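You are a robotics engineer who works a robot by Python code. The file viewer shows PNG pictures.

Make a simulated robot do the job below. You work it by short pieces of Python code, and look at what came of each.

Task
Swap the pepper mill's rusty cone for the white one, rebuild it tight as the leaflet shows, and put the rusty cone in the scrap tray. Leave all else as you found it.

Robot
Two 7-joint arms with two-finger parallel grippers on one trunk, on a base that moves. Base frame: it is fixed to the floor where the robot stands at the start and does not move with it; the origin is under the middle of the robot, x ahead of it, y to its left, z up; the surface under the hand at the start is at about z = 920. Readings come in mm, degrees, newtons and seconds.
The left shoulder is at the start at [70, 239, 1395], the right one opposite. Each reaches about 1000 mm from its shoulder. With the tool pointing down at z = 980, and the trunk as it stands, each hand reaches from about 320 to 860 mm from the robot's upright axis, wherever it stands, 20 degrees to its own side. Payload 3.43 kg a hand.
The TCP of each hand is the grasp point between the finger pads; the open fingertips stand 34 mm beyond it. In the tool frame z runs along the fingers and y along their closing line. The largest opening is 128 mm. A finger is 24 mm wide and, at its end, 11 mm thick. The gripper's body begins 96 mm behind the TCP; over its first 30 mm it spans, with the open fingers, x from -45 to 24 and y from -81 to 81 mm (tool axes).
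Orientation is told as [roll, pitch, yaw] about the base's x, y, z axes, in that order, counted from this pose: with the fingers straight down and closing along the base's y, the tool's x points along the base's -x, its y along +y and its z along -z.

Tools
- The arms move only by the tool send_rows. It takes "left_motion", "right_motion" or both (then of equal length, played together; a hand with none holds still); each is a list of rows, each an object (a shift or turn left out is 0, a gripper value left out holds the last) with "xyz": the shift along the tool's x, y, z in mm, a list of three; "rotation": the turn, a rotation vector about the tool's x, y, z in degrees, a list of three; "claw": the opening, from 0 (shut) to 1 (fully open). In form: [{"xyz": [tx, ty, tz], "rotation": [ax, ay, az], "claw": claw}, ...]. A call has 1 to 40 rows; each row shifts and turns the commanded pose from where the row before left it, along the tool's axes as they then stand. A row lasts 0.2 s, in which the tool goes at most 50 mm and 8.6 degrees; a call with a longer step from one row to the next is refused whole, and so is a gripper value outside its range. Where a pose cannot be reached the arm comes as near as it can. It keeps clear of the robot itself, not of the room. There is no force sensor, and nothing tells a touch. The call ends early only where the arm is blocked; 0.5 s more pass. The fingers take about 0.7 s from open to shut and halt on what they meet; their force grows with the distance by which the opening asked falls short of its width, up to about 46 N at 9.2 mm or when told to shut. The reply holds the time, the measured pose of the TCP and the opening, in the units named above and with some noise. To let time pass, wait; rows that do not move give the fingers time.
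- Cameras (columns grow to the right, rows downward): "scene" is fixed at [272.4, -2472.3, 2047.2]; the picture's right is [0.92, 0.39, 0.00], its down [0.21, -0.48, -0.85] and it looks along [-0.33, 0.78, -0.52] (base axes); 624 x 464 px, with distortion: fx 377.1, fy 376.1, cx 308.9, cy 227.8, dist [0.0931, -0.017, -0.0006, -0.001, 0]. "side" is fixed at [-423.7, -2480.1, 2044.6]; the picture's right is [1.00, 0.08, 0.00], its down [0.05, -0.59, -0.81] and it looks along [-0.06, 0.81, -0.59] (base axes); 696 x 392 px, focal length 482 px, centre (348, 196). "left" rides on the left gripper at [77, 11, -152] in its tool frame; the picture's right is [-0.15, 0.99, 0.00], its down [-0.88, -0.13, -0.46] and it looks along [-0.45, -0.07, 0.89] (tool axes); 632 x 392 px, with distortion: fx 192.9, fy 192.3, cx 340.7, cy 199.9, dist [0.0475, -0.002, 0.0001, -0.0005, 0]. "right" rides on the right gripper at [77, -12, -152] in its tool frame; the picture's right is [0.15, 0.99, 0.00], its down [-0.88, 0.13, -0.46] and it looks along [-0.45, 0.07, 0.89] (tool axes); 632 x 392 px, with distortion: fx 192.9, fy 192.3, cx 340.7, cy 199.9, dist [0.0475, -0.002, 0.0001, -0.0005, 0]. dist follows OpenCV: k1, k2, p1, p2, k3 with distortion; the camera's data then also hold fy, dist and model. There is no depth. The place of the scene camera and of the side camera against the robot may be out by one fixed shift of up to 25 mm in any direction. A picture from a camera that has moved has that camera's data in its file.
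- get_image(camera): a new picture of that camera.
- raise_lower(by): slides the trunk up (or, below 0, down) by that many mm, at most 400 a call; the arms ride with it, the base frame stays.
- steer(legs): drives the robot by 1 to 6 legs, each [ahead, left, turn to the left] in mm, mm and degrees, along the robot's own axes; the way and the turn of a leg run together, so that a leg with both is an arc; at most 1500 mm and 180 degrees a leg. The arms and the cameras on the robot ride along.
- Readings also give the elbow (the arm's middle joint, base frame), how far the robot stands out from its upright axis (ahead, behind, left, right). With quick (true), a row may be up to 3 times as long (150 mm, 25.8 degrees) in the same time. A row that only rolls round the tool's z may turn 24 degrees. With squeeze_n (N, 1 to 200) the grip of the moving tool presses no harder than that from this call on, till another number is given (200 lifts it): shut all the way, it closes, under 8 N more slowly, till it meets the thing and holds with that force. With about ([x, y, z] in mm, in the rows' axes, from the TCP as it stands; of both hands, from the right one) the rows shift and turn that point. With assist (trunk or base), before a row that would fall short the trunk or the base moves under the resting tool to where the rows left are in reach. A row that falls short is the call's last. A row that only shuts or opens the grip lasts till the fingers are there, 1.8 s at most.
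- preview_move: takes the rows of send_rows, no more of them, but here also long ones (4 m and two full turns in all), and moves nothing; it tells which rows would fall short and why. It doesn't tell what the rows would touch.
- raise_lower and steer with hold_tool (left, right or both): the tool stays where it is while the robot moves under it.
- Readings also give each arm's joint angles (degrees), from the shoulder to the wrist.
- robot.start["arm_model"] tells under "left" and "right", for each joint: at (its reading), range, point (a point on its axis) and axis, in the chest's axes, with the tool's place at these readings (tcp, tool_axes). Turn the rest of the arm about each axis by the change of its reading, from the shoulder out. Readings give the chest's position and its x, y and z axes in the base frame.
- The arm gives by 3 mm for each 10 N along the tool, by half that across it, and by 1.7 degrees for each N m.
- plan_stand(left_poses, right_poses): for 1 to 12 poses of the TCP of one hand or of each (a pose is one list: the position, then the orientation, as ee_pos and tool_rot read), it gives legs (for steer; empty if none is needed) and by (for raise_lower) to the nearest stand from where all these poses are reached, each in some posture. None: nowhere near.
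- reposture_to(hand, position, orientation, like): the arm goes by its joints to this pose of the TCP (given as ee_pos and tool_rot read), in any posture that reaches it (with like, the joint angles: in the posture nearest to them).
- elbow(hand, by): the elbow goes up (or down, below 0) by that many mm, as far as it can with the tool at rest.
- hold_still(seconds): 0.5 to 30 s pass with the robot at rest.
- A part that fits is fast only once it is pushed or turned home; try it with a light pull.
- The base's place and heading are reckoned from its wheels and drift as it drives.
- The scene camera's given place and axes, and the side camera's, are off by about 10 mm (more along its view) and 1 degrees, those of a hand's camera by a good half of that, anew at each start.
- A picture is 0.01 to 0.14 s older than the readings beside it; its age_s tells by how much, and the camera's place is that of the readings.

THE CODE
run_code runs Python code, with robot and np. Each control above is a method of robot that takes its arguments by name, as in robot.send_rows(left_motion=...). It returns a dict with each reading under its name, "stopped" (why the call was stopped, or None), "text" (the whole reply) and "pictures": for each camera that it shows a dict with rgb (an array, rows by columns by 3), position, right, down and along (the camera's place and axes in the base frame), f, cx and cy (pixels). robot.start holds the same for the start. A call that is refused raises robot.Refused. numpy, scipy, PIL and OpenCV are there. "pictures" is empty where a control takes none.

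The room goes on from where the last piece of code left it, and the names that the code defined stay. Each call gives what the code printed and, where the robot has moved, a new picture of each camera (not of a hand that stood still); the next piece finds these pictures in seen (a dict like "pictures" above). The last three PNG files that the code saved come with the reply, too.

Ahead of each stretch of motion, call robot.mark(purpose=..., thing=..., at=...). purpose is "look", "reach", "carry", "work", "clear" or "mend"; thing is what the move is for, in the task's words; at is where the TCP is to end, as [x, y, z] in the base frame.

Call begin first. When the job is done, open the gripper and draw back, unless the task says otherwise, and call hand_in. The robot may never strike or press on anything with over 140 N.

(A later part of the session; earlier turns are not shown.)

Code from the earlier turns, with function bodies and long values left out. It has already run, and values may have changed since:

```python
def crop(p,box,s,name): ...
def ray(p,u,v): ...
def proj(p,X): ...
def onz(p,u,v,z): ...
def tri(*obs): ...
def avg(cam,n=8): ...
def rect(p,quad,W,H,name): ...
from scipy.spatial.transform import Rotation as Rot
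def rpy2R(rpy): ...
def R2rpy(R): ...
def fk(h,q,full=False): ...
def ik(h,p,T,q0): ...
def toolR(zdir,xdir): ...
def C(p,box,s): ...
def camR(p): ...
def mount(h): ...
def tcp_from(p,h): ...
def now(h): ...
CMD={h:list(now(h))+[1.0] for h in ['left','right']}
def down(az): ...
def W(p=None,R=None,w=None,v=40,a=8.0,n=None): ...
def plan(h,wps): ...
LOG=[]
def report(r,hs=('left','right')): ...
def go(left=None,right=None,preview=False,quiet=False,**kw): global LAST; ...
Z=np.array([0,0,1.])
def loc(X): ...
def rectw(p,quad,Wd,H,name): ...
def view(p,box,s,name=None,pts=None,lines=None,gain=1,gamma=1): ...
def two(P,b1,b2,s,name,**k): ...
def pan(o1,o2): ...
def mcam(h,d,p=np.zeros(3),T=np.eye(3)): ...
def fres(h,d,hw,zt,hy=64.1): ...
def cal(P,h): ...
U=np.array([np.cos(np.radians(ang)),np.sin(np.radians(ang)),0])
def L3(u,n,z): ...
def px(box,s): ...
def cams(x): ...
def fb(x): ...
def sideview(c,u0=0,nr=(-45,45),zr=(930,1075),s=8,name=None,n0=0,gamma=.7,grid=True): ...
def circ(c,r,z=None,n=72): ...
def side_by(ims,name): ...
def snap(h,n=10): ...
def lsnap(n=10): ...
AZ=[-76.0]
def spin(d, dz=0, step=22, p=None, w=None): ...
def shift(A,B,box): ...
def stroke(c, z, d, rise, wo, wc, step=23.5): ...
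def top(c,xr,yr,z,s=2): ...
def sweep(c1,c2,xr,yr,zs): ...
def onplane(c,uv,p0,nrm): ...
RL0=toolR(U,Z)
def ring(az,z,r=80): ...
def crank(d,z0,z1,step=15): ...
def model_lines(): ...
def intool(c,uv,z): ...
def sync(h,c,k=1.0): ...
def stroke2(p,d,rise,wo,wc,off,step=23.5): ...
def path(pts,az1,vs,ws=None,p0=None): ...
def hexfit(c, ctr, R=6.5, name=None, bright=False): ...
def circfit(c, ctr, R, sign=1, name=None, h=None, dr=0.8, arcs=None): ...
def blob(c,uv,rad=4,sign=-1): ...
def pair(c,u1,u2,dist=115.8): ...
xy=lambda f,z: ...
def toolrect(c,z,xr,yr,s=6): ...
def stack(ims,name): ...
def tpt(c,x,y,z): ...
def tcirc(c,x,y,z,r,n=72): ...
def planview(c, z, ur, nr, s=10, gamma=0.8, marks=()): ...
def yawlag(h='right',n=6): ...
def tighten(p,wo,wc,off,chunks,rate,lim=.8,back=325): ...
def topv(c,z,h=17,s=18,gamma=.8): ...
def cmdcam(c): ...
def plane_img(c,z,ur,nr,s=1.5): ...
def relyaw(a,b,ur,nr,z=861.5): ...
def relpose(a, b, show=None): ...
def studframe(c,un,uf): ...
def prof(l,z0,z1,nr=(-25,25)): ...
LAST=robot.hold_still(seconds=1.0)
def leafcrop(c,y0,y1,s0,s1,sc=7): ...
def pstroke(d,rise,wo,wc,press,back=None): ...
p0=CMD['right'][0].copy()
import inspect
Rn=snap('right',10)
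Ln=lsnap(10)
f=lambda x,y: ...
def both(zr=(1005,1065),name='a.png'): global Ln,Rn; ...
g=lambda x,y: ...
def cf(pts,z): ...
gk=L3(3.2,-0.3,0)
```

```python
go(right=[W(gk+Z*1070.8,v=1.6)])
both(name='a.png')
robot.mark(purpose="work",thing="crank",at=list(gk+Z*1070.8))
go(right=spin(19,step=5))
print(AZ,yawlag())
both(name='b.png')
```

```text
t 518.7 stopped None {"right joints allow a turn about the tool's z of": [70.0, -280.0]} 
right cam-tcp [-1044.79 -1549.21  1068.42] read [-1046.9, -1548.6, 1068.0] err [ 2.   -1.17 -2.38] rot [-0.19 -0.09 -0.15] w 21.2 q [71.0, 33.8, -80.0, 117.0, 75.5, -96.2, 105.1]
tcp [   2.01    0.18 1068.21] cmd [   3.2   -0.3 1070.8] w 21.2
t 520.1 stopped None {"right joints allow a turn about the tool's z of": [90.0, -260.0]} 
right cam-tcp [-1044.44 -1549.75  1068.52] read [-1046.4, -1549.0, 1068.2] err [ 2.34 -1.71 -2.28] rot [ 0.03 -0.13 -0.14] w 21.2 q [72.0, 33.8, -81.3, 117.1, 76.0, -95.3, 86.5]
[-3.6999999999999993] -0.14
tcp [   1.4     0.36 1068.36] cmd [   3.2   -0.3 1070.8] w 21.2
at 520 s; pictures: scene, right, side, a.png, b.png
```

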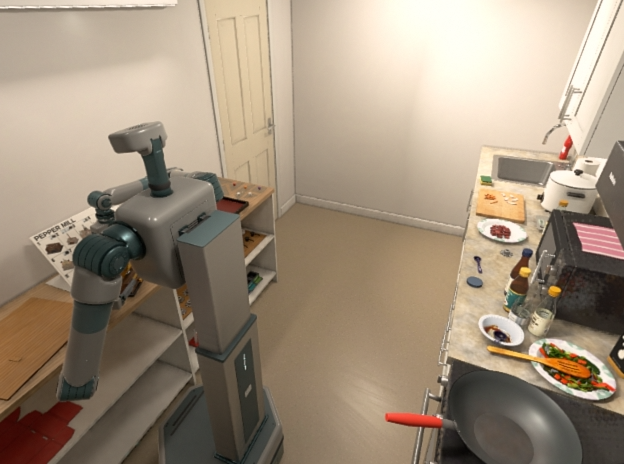

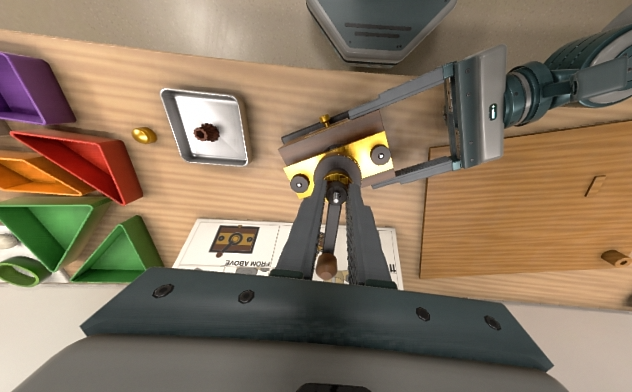

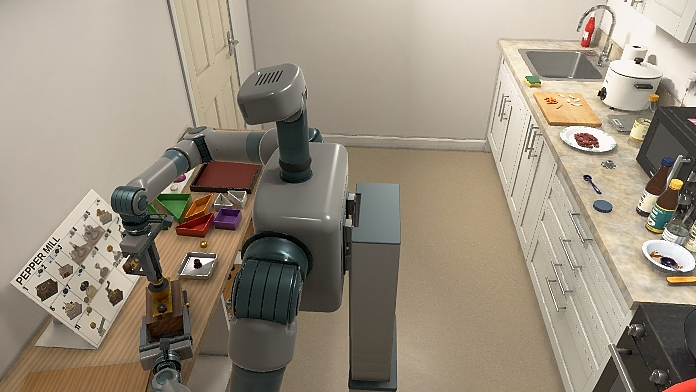

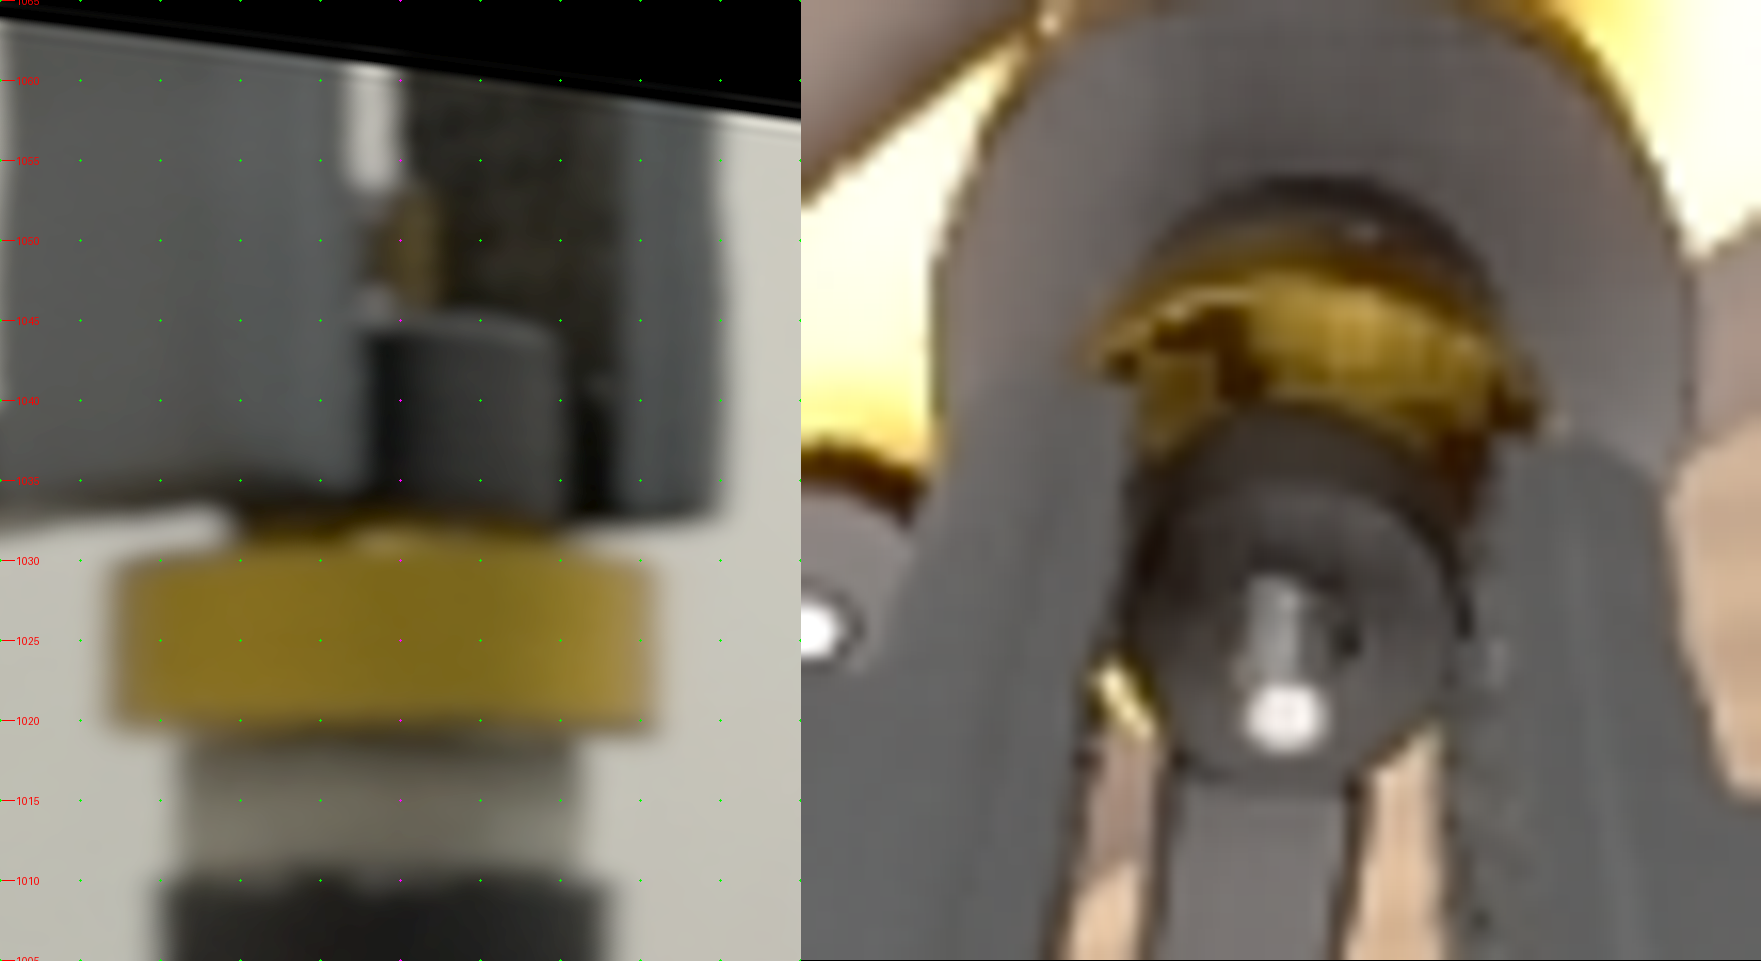

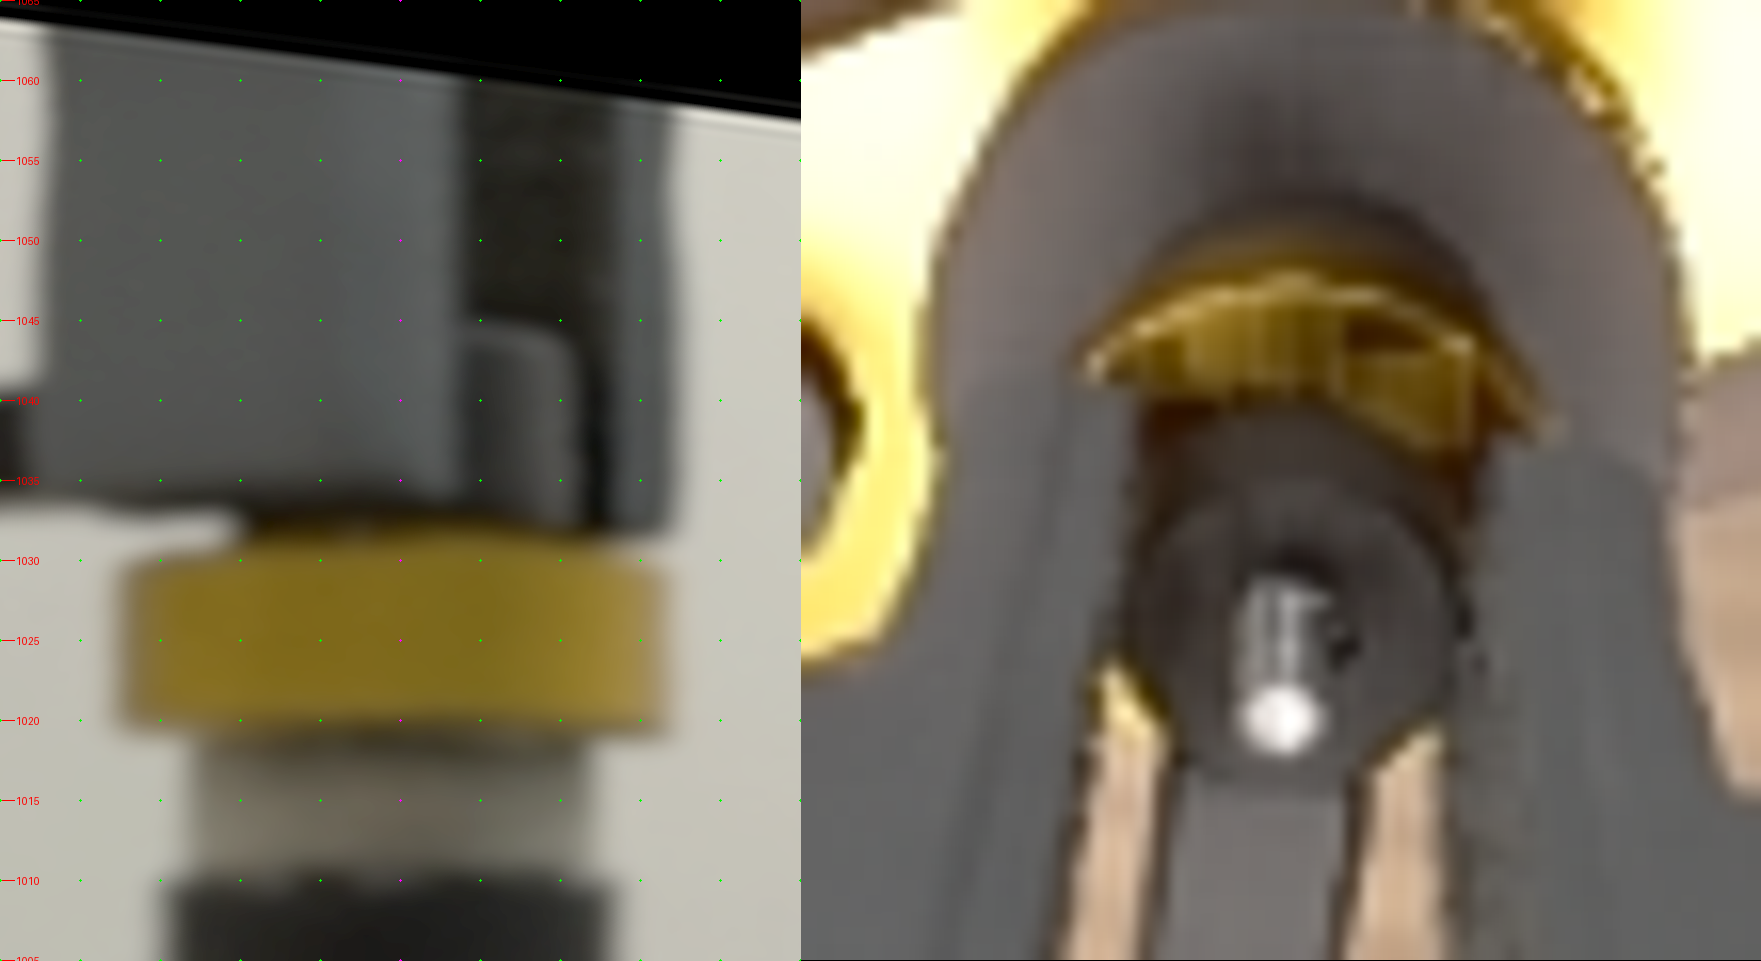

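```python
print(loc(CMD['left'][0]),CMD['left'][1],CMD['left'][2]*128); print(RL0); print(LAST['left_joint angles'],LAST['left_elbow'] if 'left_elbow' in LAST else [k for k in LAST])
view(Rn,(300,235,360,295),14,'a.png',gamma=.8)
view(Ln,(0,0,632,392),2,'b.png')
```

```text
[-69.8  -1.2 921.8] [[-0.04  0.9  -0.43]
 [ 0.08  0.43  0.9 ]
 [ 1.    0.   -0.09]] 85.0
[[ 0.    0.9  -0.43]
 [ 0.    0.43  0.9 ]
 [ 1.   -0.    0.  ]]
[7.4, 23.2, -46.3, 97.5, 108.4, -21.0, 91.1] [-664.6, -2052.5, 996.6]
at 520 s; pictures: a.png, b.png
```

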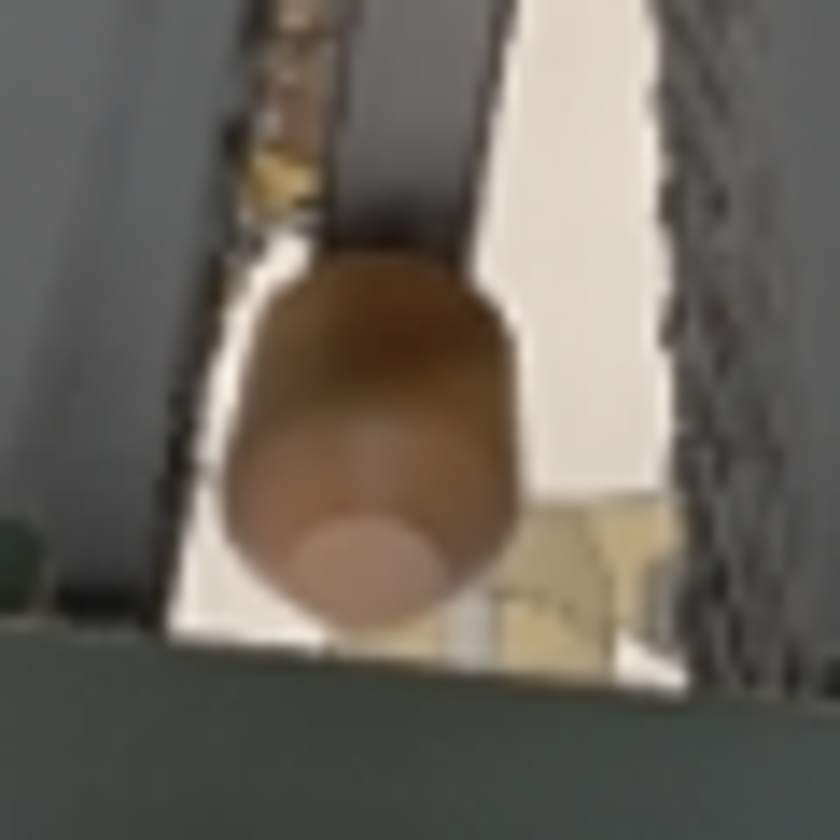

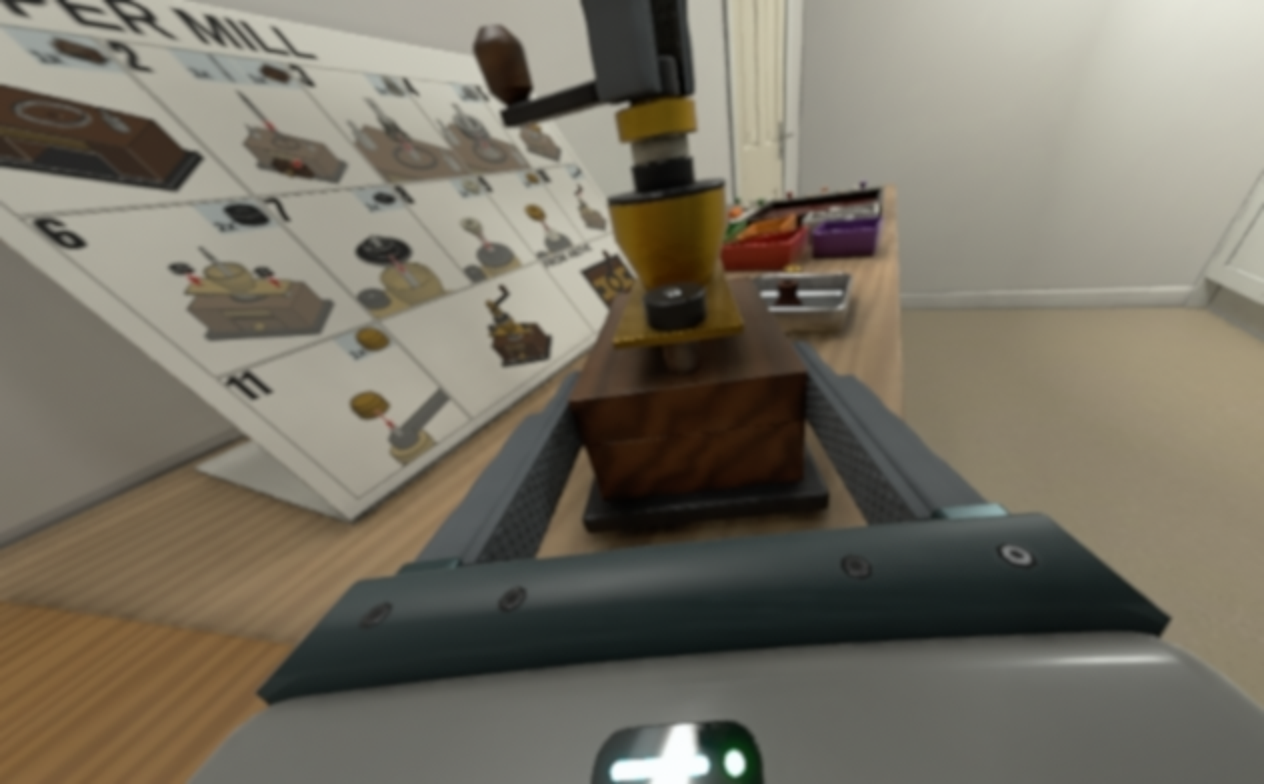

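```python
ax=gk+0*Z
k_top=onz(Rn,(300+370/14-.5,235+572/14-.5),1071-0) if False else None
uvR=(300+370/14-.5,235+572/14-.5)
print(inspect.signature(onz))
for z in (1066,1069,1072): 
    X=onz(Rn,uvR,z); print(z,X,loc(X),np.linalg.norm((X-Rn['tcp'])[:2]),np.ravel(proj(Ln,X))*2)
view(Ln,(225,5,285,70),14,'a.png',gamma=.7)
K=np.array([-1125.5,-1544.2,0])
RK=toolR([0,1,0],[0,0,1])
p0=CMD['left'][0]
wl=[W(w=104),W(p0-U*30+Z*8,v=25),W(np.array([K[0]+25,-1640,1020]),R=Rot.from_rotvec(.6*Rot.from_matrix(RK@CMD['left'][1].T).as_rotvec()).as_matrix()@CMD['left'][1],w=70,v=35),W(np.array([K[0],K[1]-65,1062]),R=RK,w=50,v=25),W(np.array([K[0],K[1]-10,1062]),v=20)]
go(left=wl,preview=True)
```

```text
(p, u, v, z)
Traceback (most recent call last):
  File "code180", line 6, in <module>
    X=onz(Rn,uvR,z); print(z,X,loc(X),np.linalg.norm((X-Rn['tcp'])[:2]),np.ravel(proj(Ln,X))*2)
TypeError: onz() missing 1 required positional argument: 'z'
at 520 s; pictures: none, as the robot has not moved
```

```python
for z in (1066,1069,1072): 
    X=onz(Rn,*uvR,z); print(z,X,loc(X),np.linalg.norm((X-Rn['tcp'])[:2]),np.ravel(proj(Ln,X))*2)
view(Ln,(225,5,285,70),14,'a.png',gamma=.7)
K=np.array([-1125.5,-1544.2,0])
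RK=toolR([0,1,0],[0,0,1])
p0=CMD['left'][0]
wl=[W(w=104),W(p0-U*30+Z*8,v=25),W(np.array([K[0]+25,-1640,1020]),R=Rot.from_rotvec(.6*Rot.from_matrix(RK@CMD['left'][1].T).as_rotvec()).as_matrix()@CMD['left'][1],w=70,v=35),W(np.array([K[0],K[1]-65,1062]),R=RK,w=50,v=25),W(np.array([K[0],K[1]-10,1062]),v=20)]
go(left=wl,preview=True)
print(p0,p0-U*30)
```

```text
1066 [-1131.58 -1545.12  1066.  ] [  42.07  -75.72 1066.  ] 86.26555329620649 [484.63  40.21]
1069 [-1128.18 -1545.16  1069.  ] [  40.59  -72.66 1069.  ] 82.86893825764899 [486.84  29.23]
1072 [-1124.78 -1545.19  1072.  ] [  39.1  -69.6 1072. ] 79.47254900110646 [489.12  17.83]
13 every row is in reach
[-1016.4  -1614.42   921.8 ] [-1003.58 -1641.54   921.8 ]
at 520 s; pictures: scene, side, a.png
```

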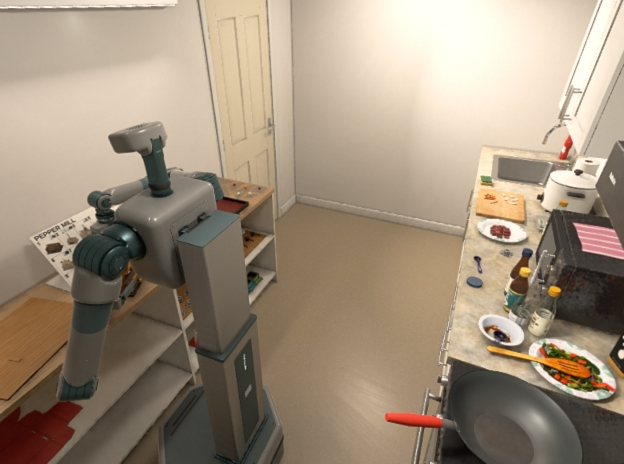

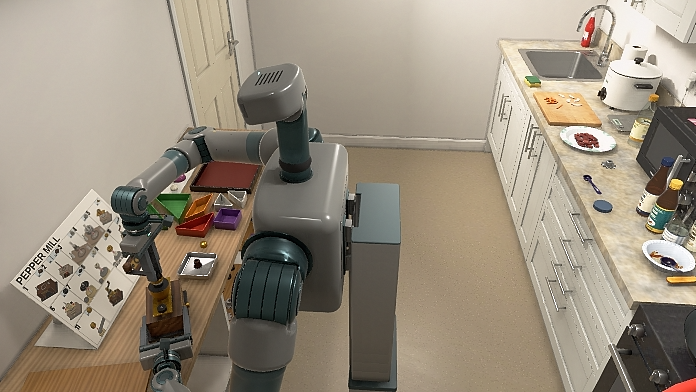

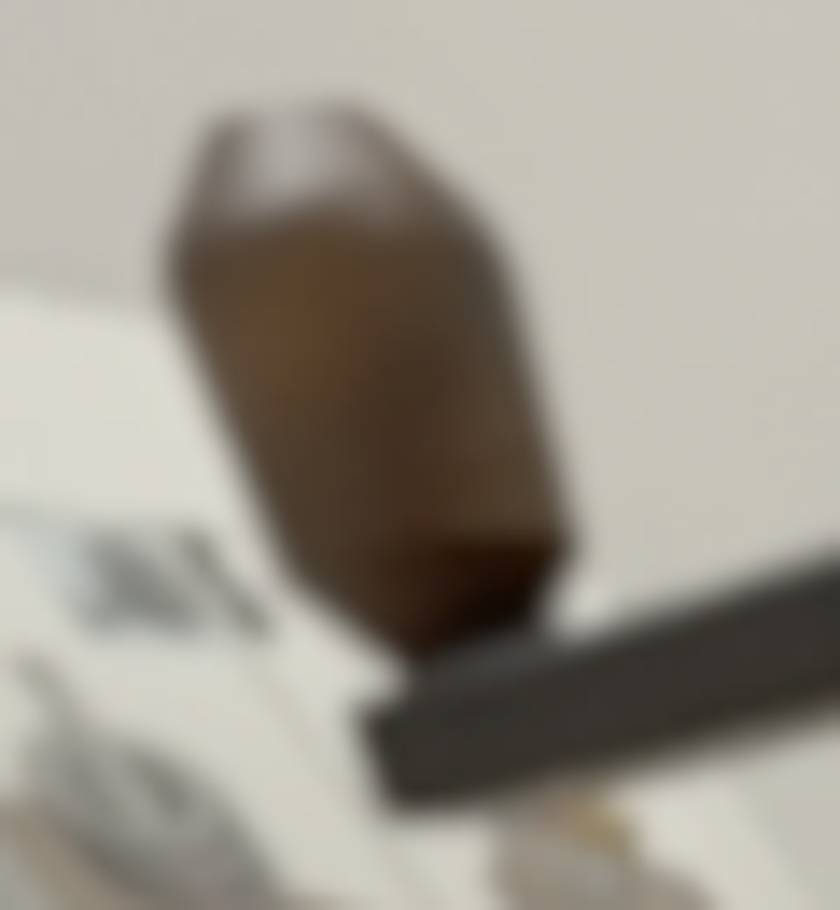

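```python
robot.mark(purpose="clear",thing="crank",at=list(gk+Z*1070.8))
go(right=[W(w=44)])
Rn=snap('right',10); Ln=lsnap(10)
a=sideview(Ln,0,(-45,30),(1005,1065),12); b=view(Rn,(306,156,366,216),12,gamma=.8)
side_by([a,b],'a.png')
view(Ln,(225,5,365,90),10,'b.png',gamma=.7)
```

```text
t 520.6 stopped None {"right joints allow a turn about the tool's z of": [90.0, -260.0]} 
right cam-tcp [-1044.69 -1550.39  1067.99] read [-1046.5, -1548.5, 1067.5] err [ 2.1  -2.36 -2.81] rot [ 0.09 -0.15 -0.06] w 43.9 q [72.0, 33.9, -81.3, 117.0, 75.9, -95.3, 86.3]
at 521 s; pictures: scene, right, side, a.png, b.png
```

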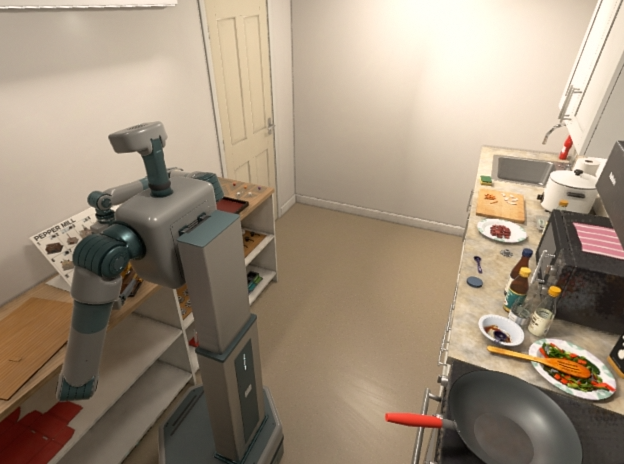

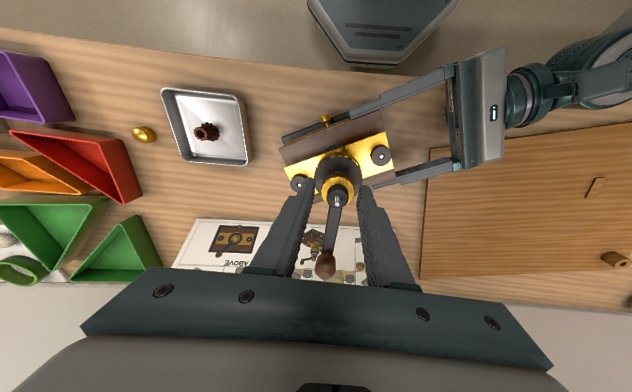

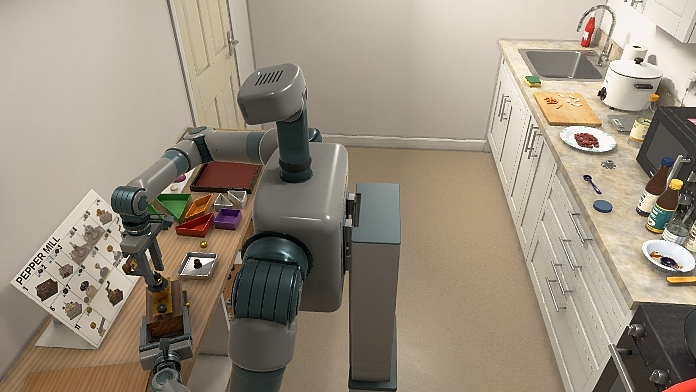

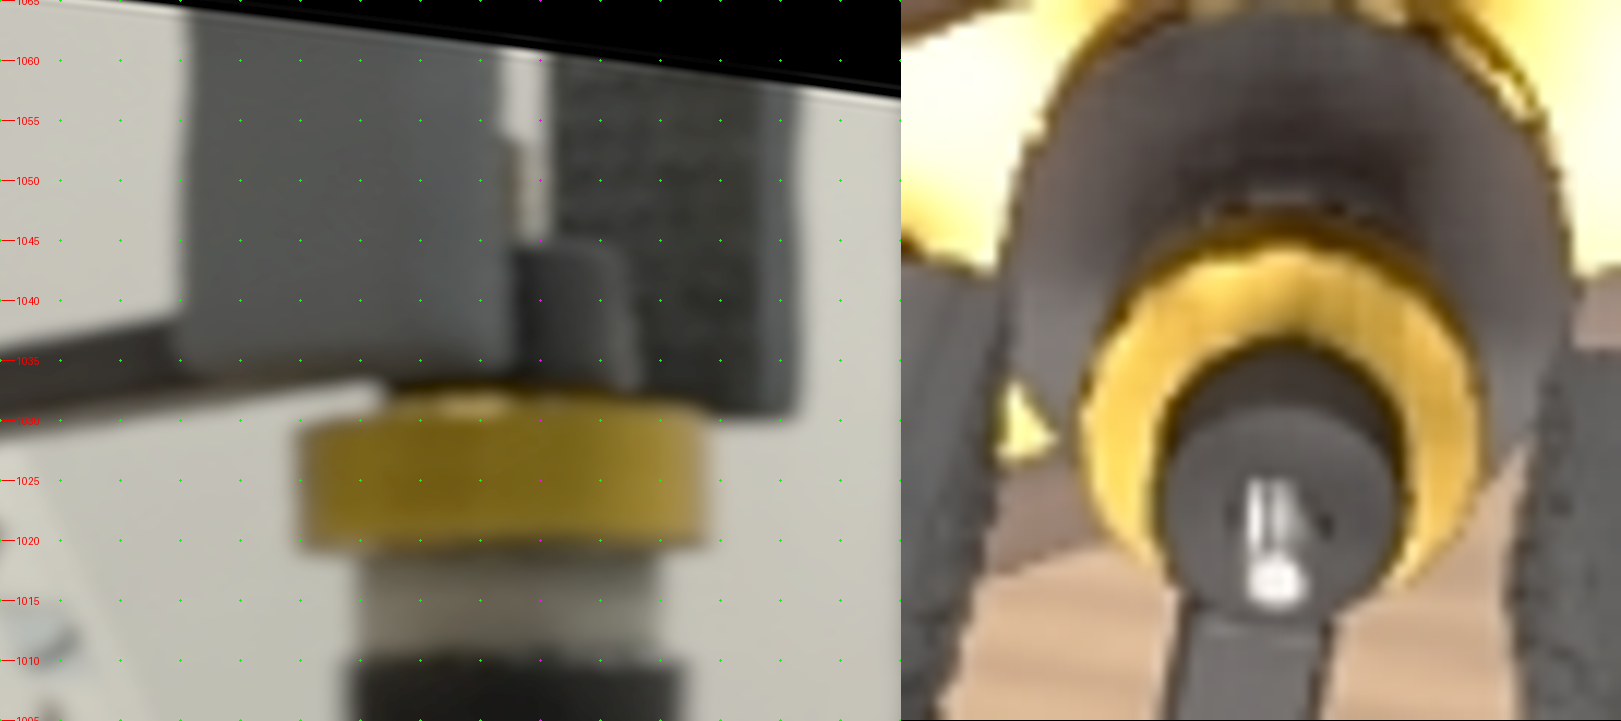

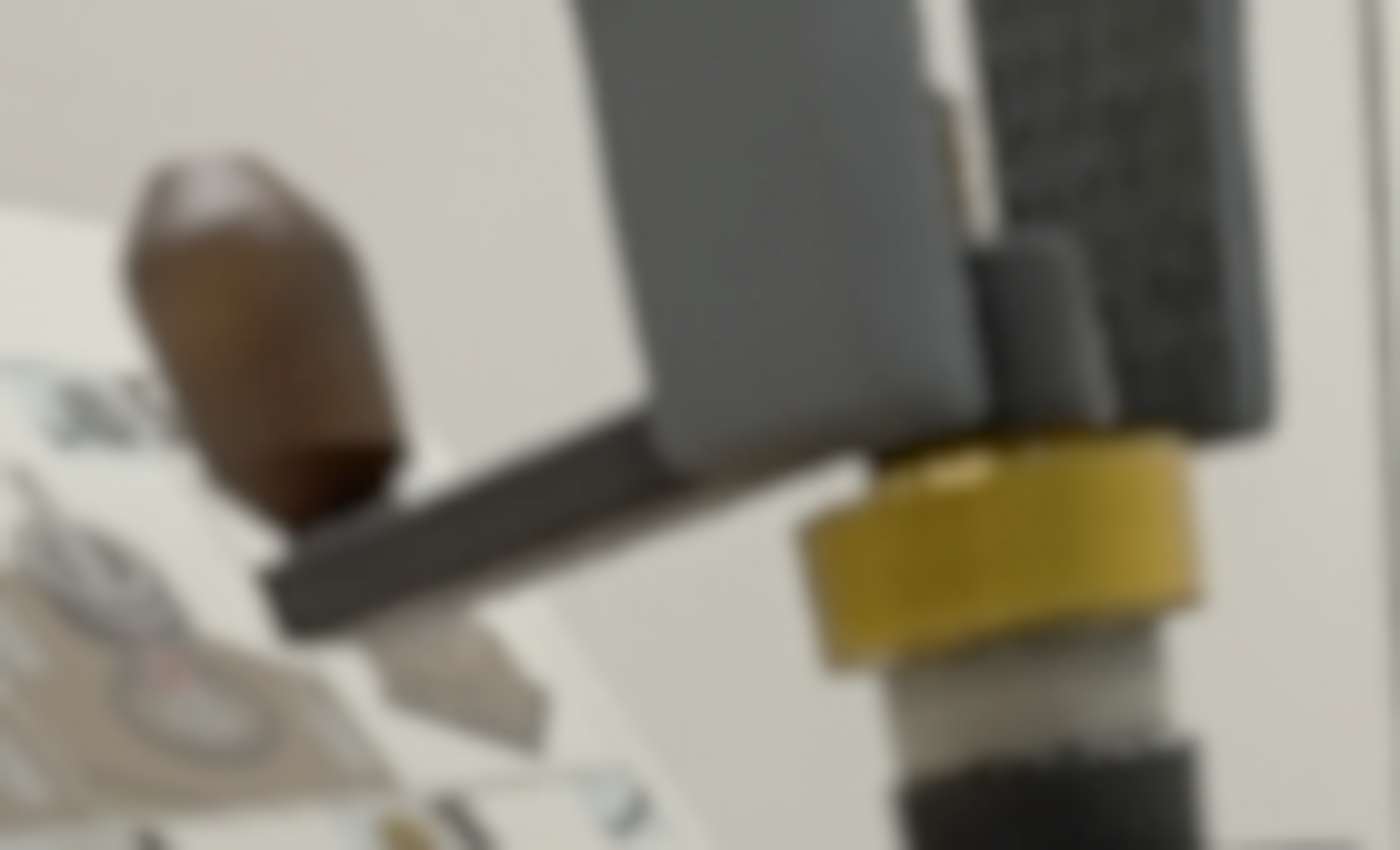

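```python
Rprev,Lprev=Rn,Ln
K=np.array([-1128.5,-1545.5,0])
p0=CMD['left'][0].copy(); R0=CMD['left'][1].copy()
Rm=lambda t:Rot.from_rotvec(t*Rot.from_matrix(RK@R0.T).as_rotvec()).as_matrix()@R0
robot.mark(purpose="clear",thing="pepper mill",at=list(p0-U*34+Z*85))
wl=[W(w=106),W(p0-U*28+Z*14,v=20),W(p0-U*38+Z*88,R=Rm(.15),w=90,v=38)]
wl2=[W([K[0]+42,-1640,1048],R=Rm(.7),w=66,v=35),W([K[0],K[1]-58,1056],R=RK,w=50,v=28)]
go(left=wl+wl2,preview=True)
robot.mark(purpose="reach",thing="crank knob",at=[K[0],K[1]-10,1056])
go(left=wl+wl2)
Lk=snap('left',8); Rn=snap('right',8)
view(Lk,(200,60,480,280),5,'a.png',gamma=.8,pts=[tpt(Lk,0,0,58),tpt(Lk,10,0,58),tpt(Lk,-10,0,58)])
view(Rn,(250,150,450,300),6,'b.png',gamma=.8)
```

```text
11 every row is in reach
t 524.7 stopped None {"left joints allow a turn about the tool's z of": [270.0, -100.0]} 
left cam-tcp [-1128.79 -1606.02  1054.24] read [-1127.7, -1604.4, 1054.0] err [-0.29 -2.52 -1.76] rot [ 0.09 -0.05  0.21] w 49.6 q [33.5, 18.8, -45.3, 80.3, 123.0, -53.6, 94.1]
at 525 s; pictures: scene, right, left, side, a.png, b.png
```

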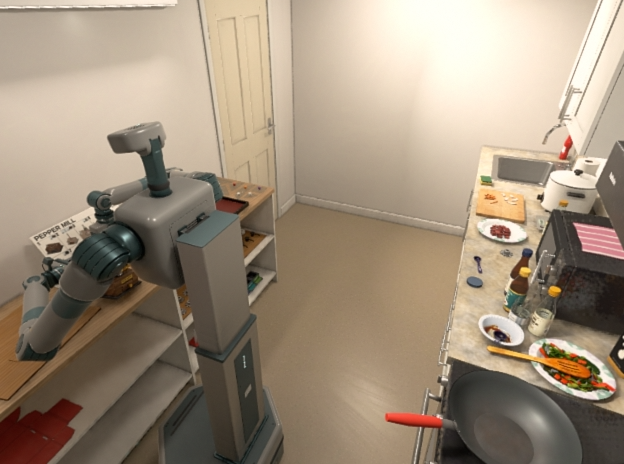

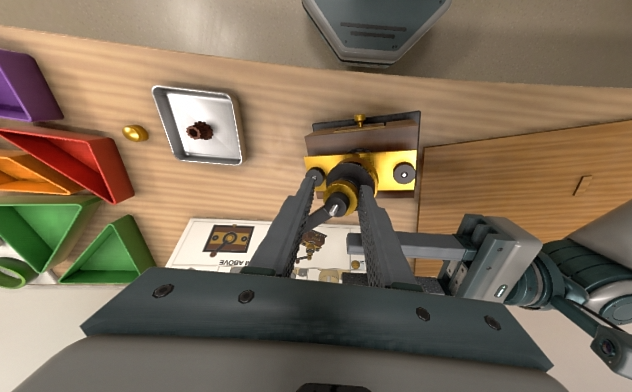

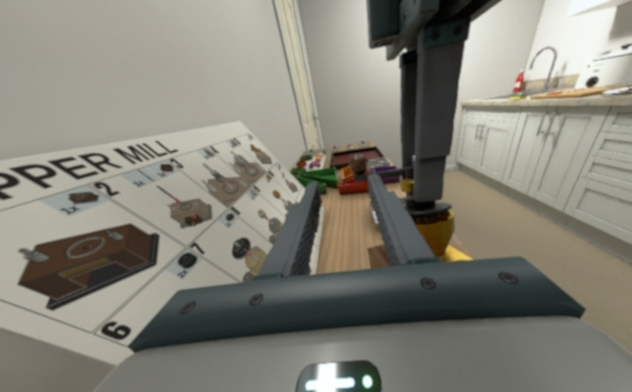

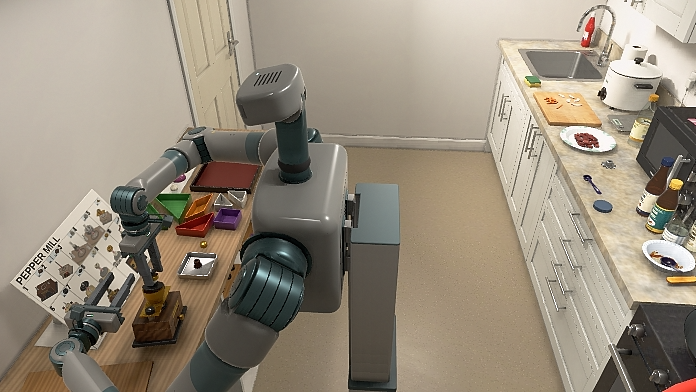

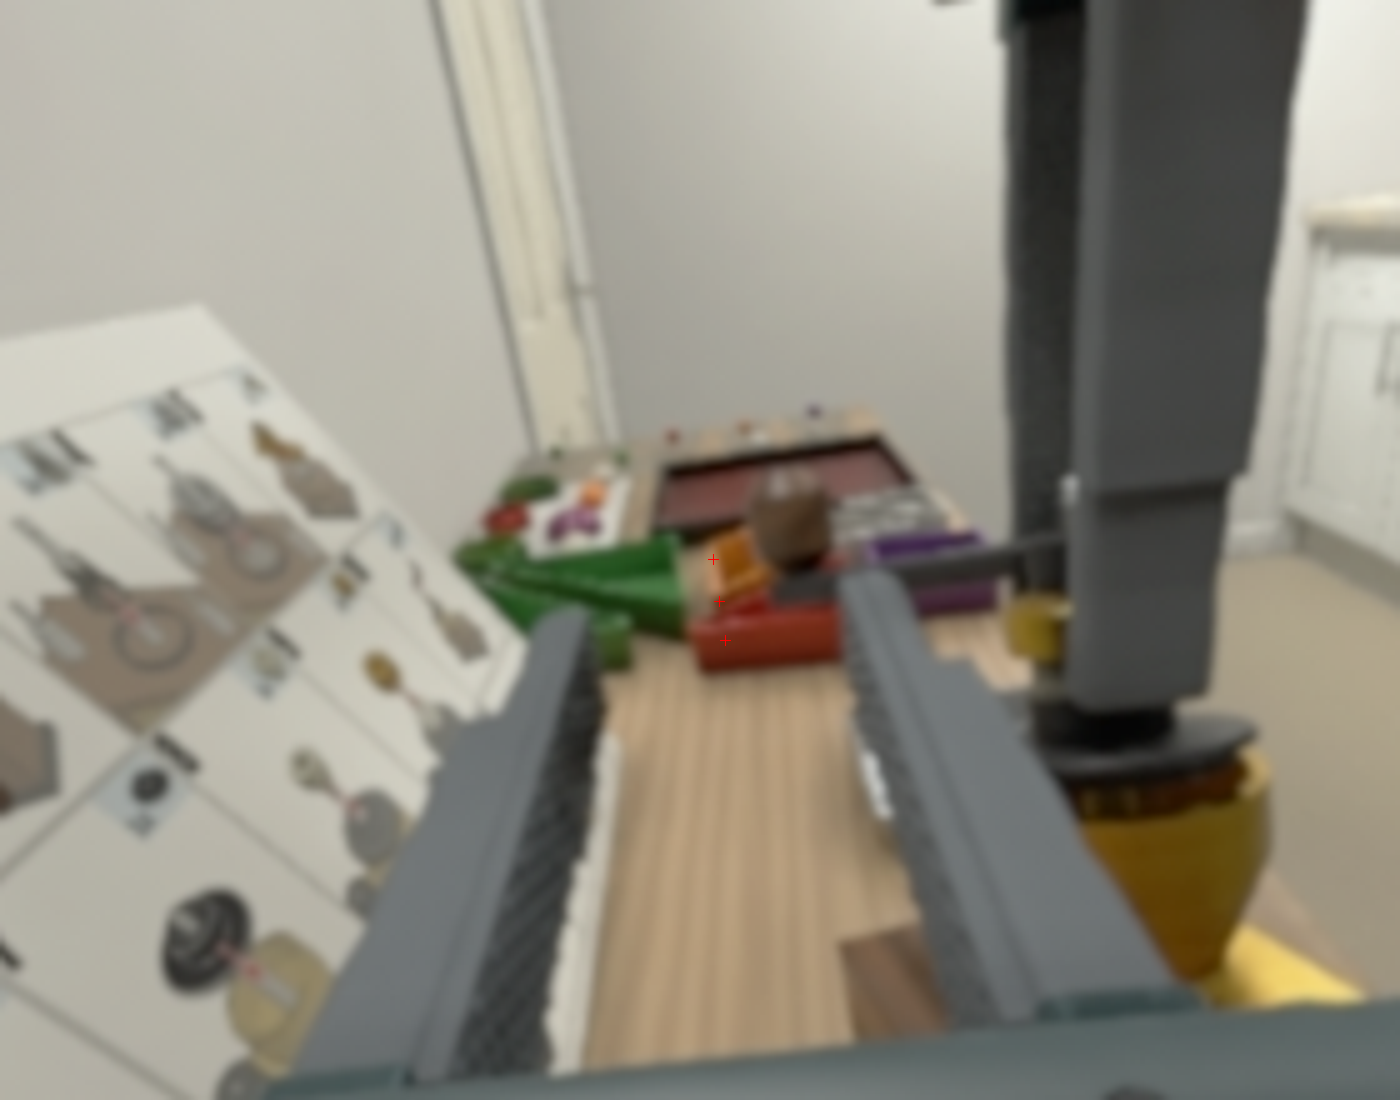

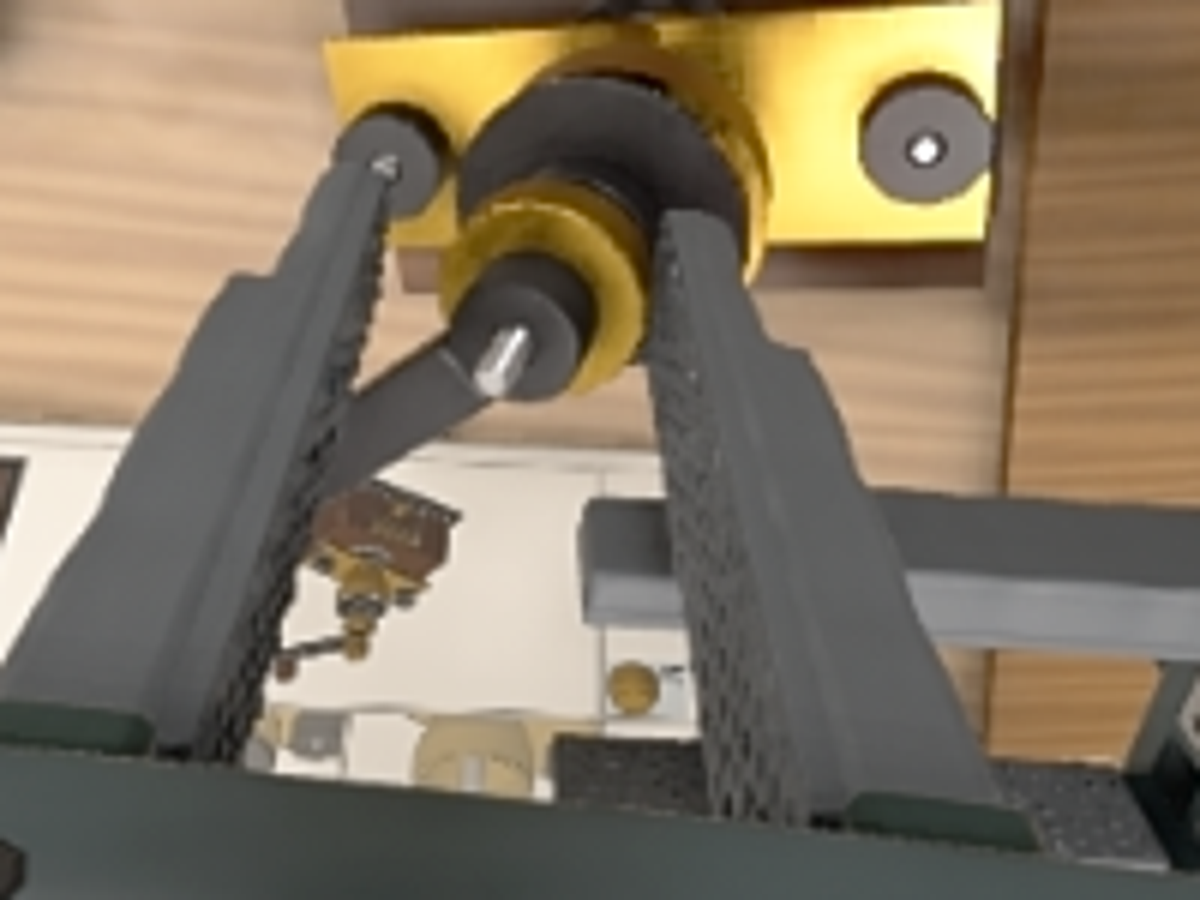

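```python
Sd=avg('side',10); Sc=avg('scene',10)
view(Sd,(110,240,220,370),8,'a.png',gamma=.8)
view(Rn,(290,100,440,230),8,'b.png',gamma=.8)
view(Lk,(380,130,500,280),7,'c.png',gamma=.7)
print(LAST['text'])
print(LOG[-2][2])
print(loc(Rn['tcp']),loc(Rprev['tcp']))
```

```text
time: 524.7
left_ee_pos: [-1127.7, -1604.4, 1054.0]
left_tool_rot: [-153.3, 89.8, 116.8]
left_gripper_width: 49.6
left_joint angles: [33.5, 18.8, -45.3, 80.3, 123.0, -53.6, 94.1]
left_elbow: [-840.4, -2024.1, 1061.6]
right_ee_pos: [-1046.7, -1554.2, 1069.7]
right_tool_rot: [1.0, 0.1, 176.6]
right_gripper_width: 45.1
right_joint angles: [71.9, 33.9, -80.9, 117.4, 76.1, -94.7, 86.4]
right_elbow: [-967.3, -1221.2, 1283.1]
left joints allow a turn about the tool's z of: [270.0, -100.0]
trunk travel left (down, up): [-875.0, 65.0]
robot x, y, heading: [-529.9, -1659.3, -178.8]
stands out: [663.0, 299.0, 444.0, 522.0]
chest position: [-536.7, -1663.2, 1394.0]
chest axes: [[-0.9997, -0.0226, -0.0038], [0.0226, -0.9997, -0.0014], [-0.0038, -0.0015, 1.0]]
time: 520.6
left_ee_pos: [-1016.8, -1614.4, 920.1]
left_tool_rot: [0.0, 85.0, -65.1]
left_gripper_width: 100.1
left_joint angles: [7.4, 23.2, -46.3, 97.5, 108.5, -21.1, 91.1]
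left_elbow: [-664.6, -2052.5, 996.6]
right_ee_pos: [-1046.5, -1548.5, 1067.5]
right_tool_rot: [-0.1, 0.1, 176.3]
right_gripper_width: 43.9
right_joint angles: [72.0, 33.9, -81.3, 117.0, 75.9, -95.3, 86.3]
right_elbow: [-967.3, -1221.2, 1283.1]
right joints allow a turn about the tool's z of: [90.0, -260.0]
trunk travel left (down, up): [-875.0, 65.0]
robot x, y, heading: [-529.9, -1659.3, -178.8]
stands out: [559.0, 299.0, 471.0, 523.0]
chest position: [-535.2, -1661.6, 1394.1]
chest axes: [[-0.9997, -0.0226, -0.0028], [0.0226, -0.9997, 0.0001], [-0.0028, 0.0, 1.0]]
[  -3.07   -2.19 1070.04] [   1.41    0.18 1067.74]
at 525 s; pictures: a.png, b.png, c.png
```

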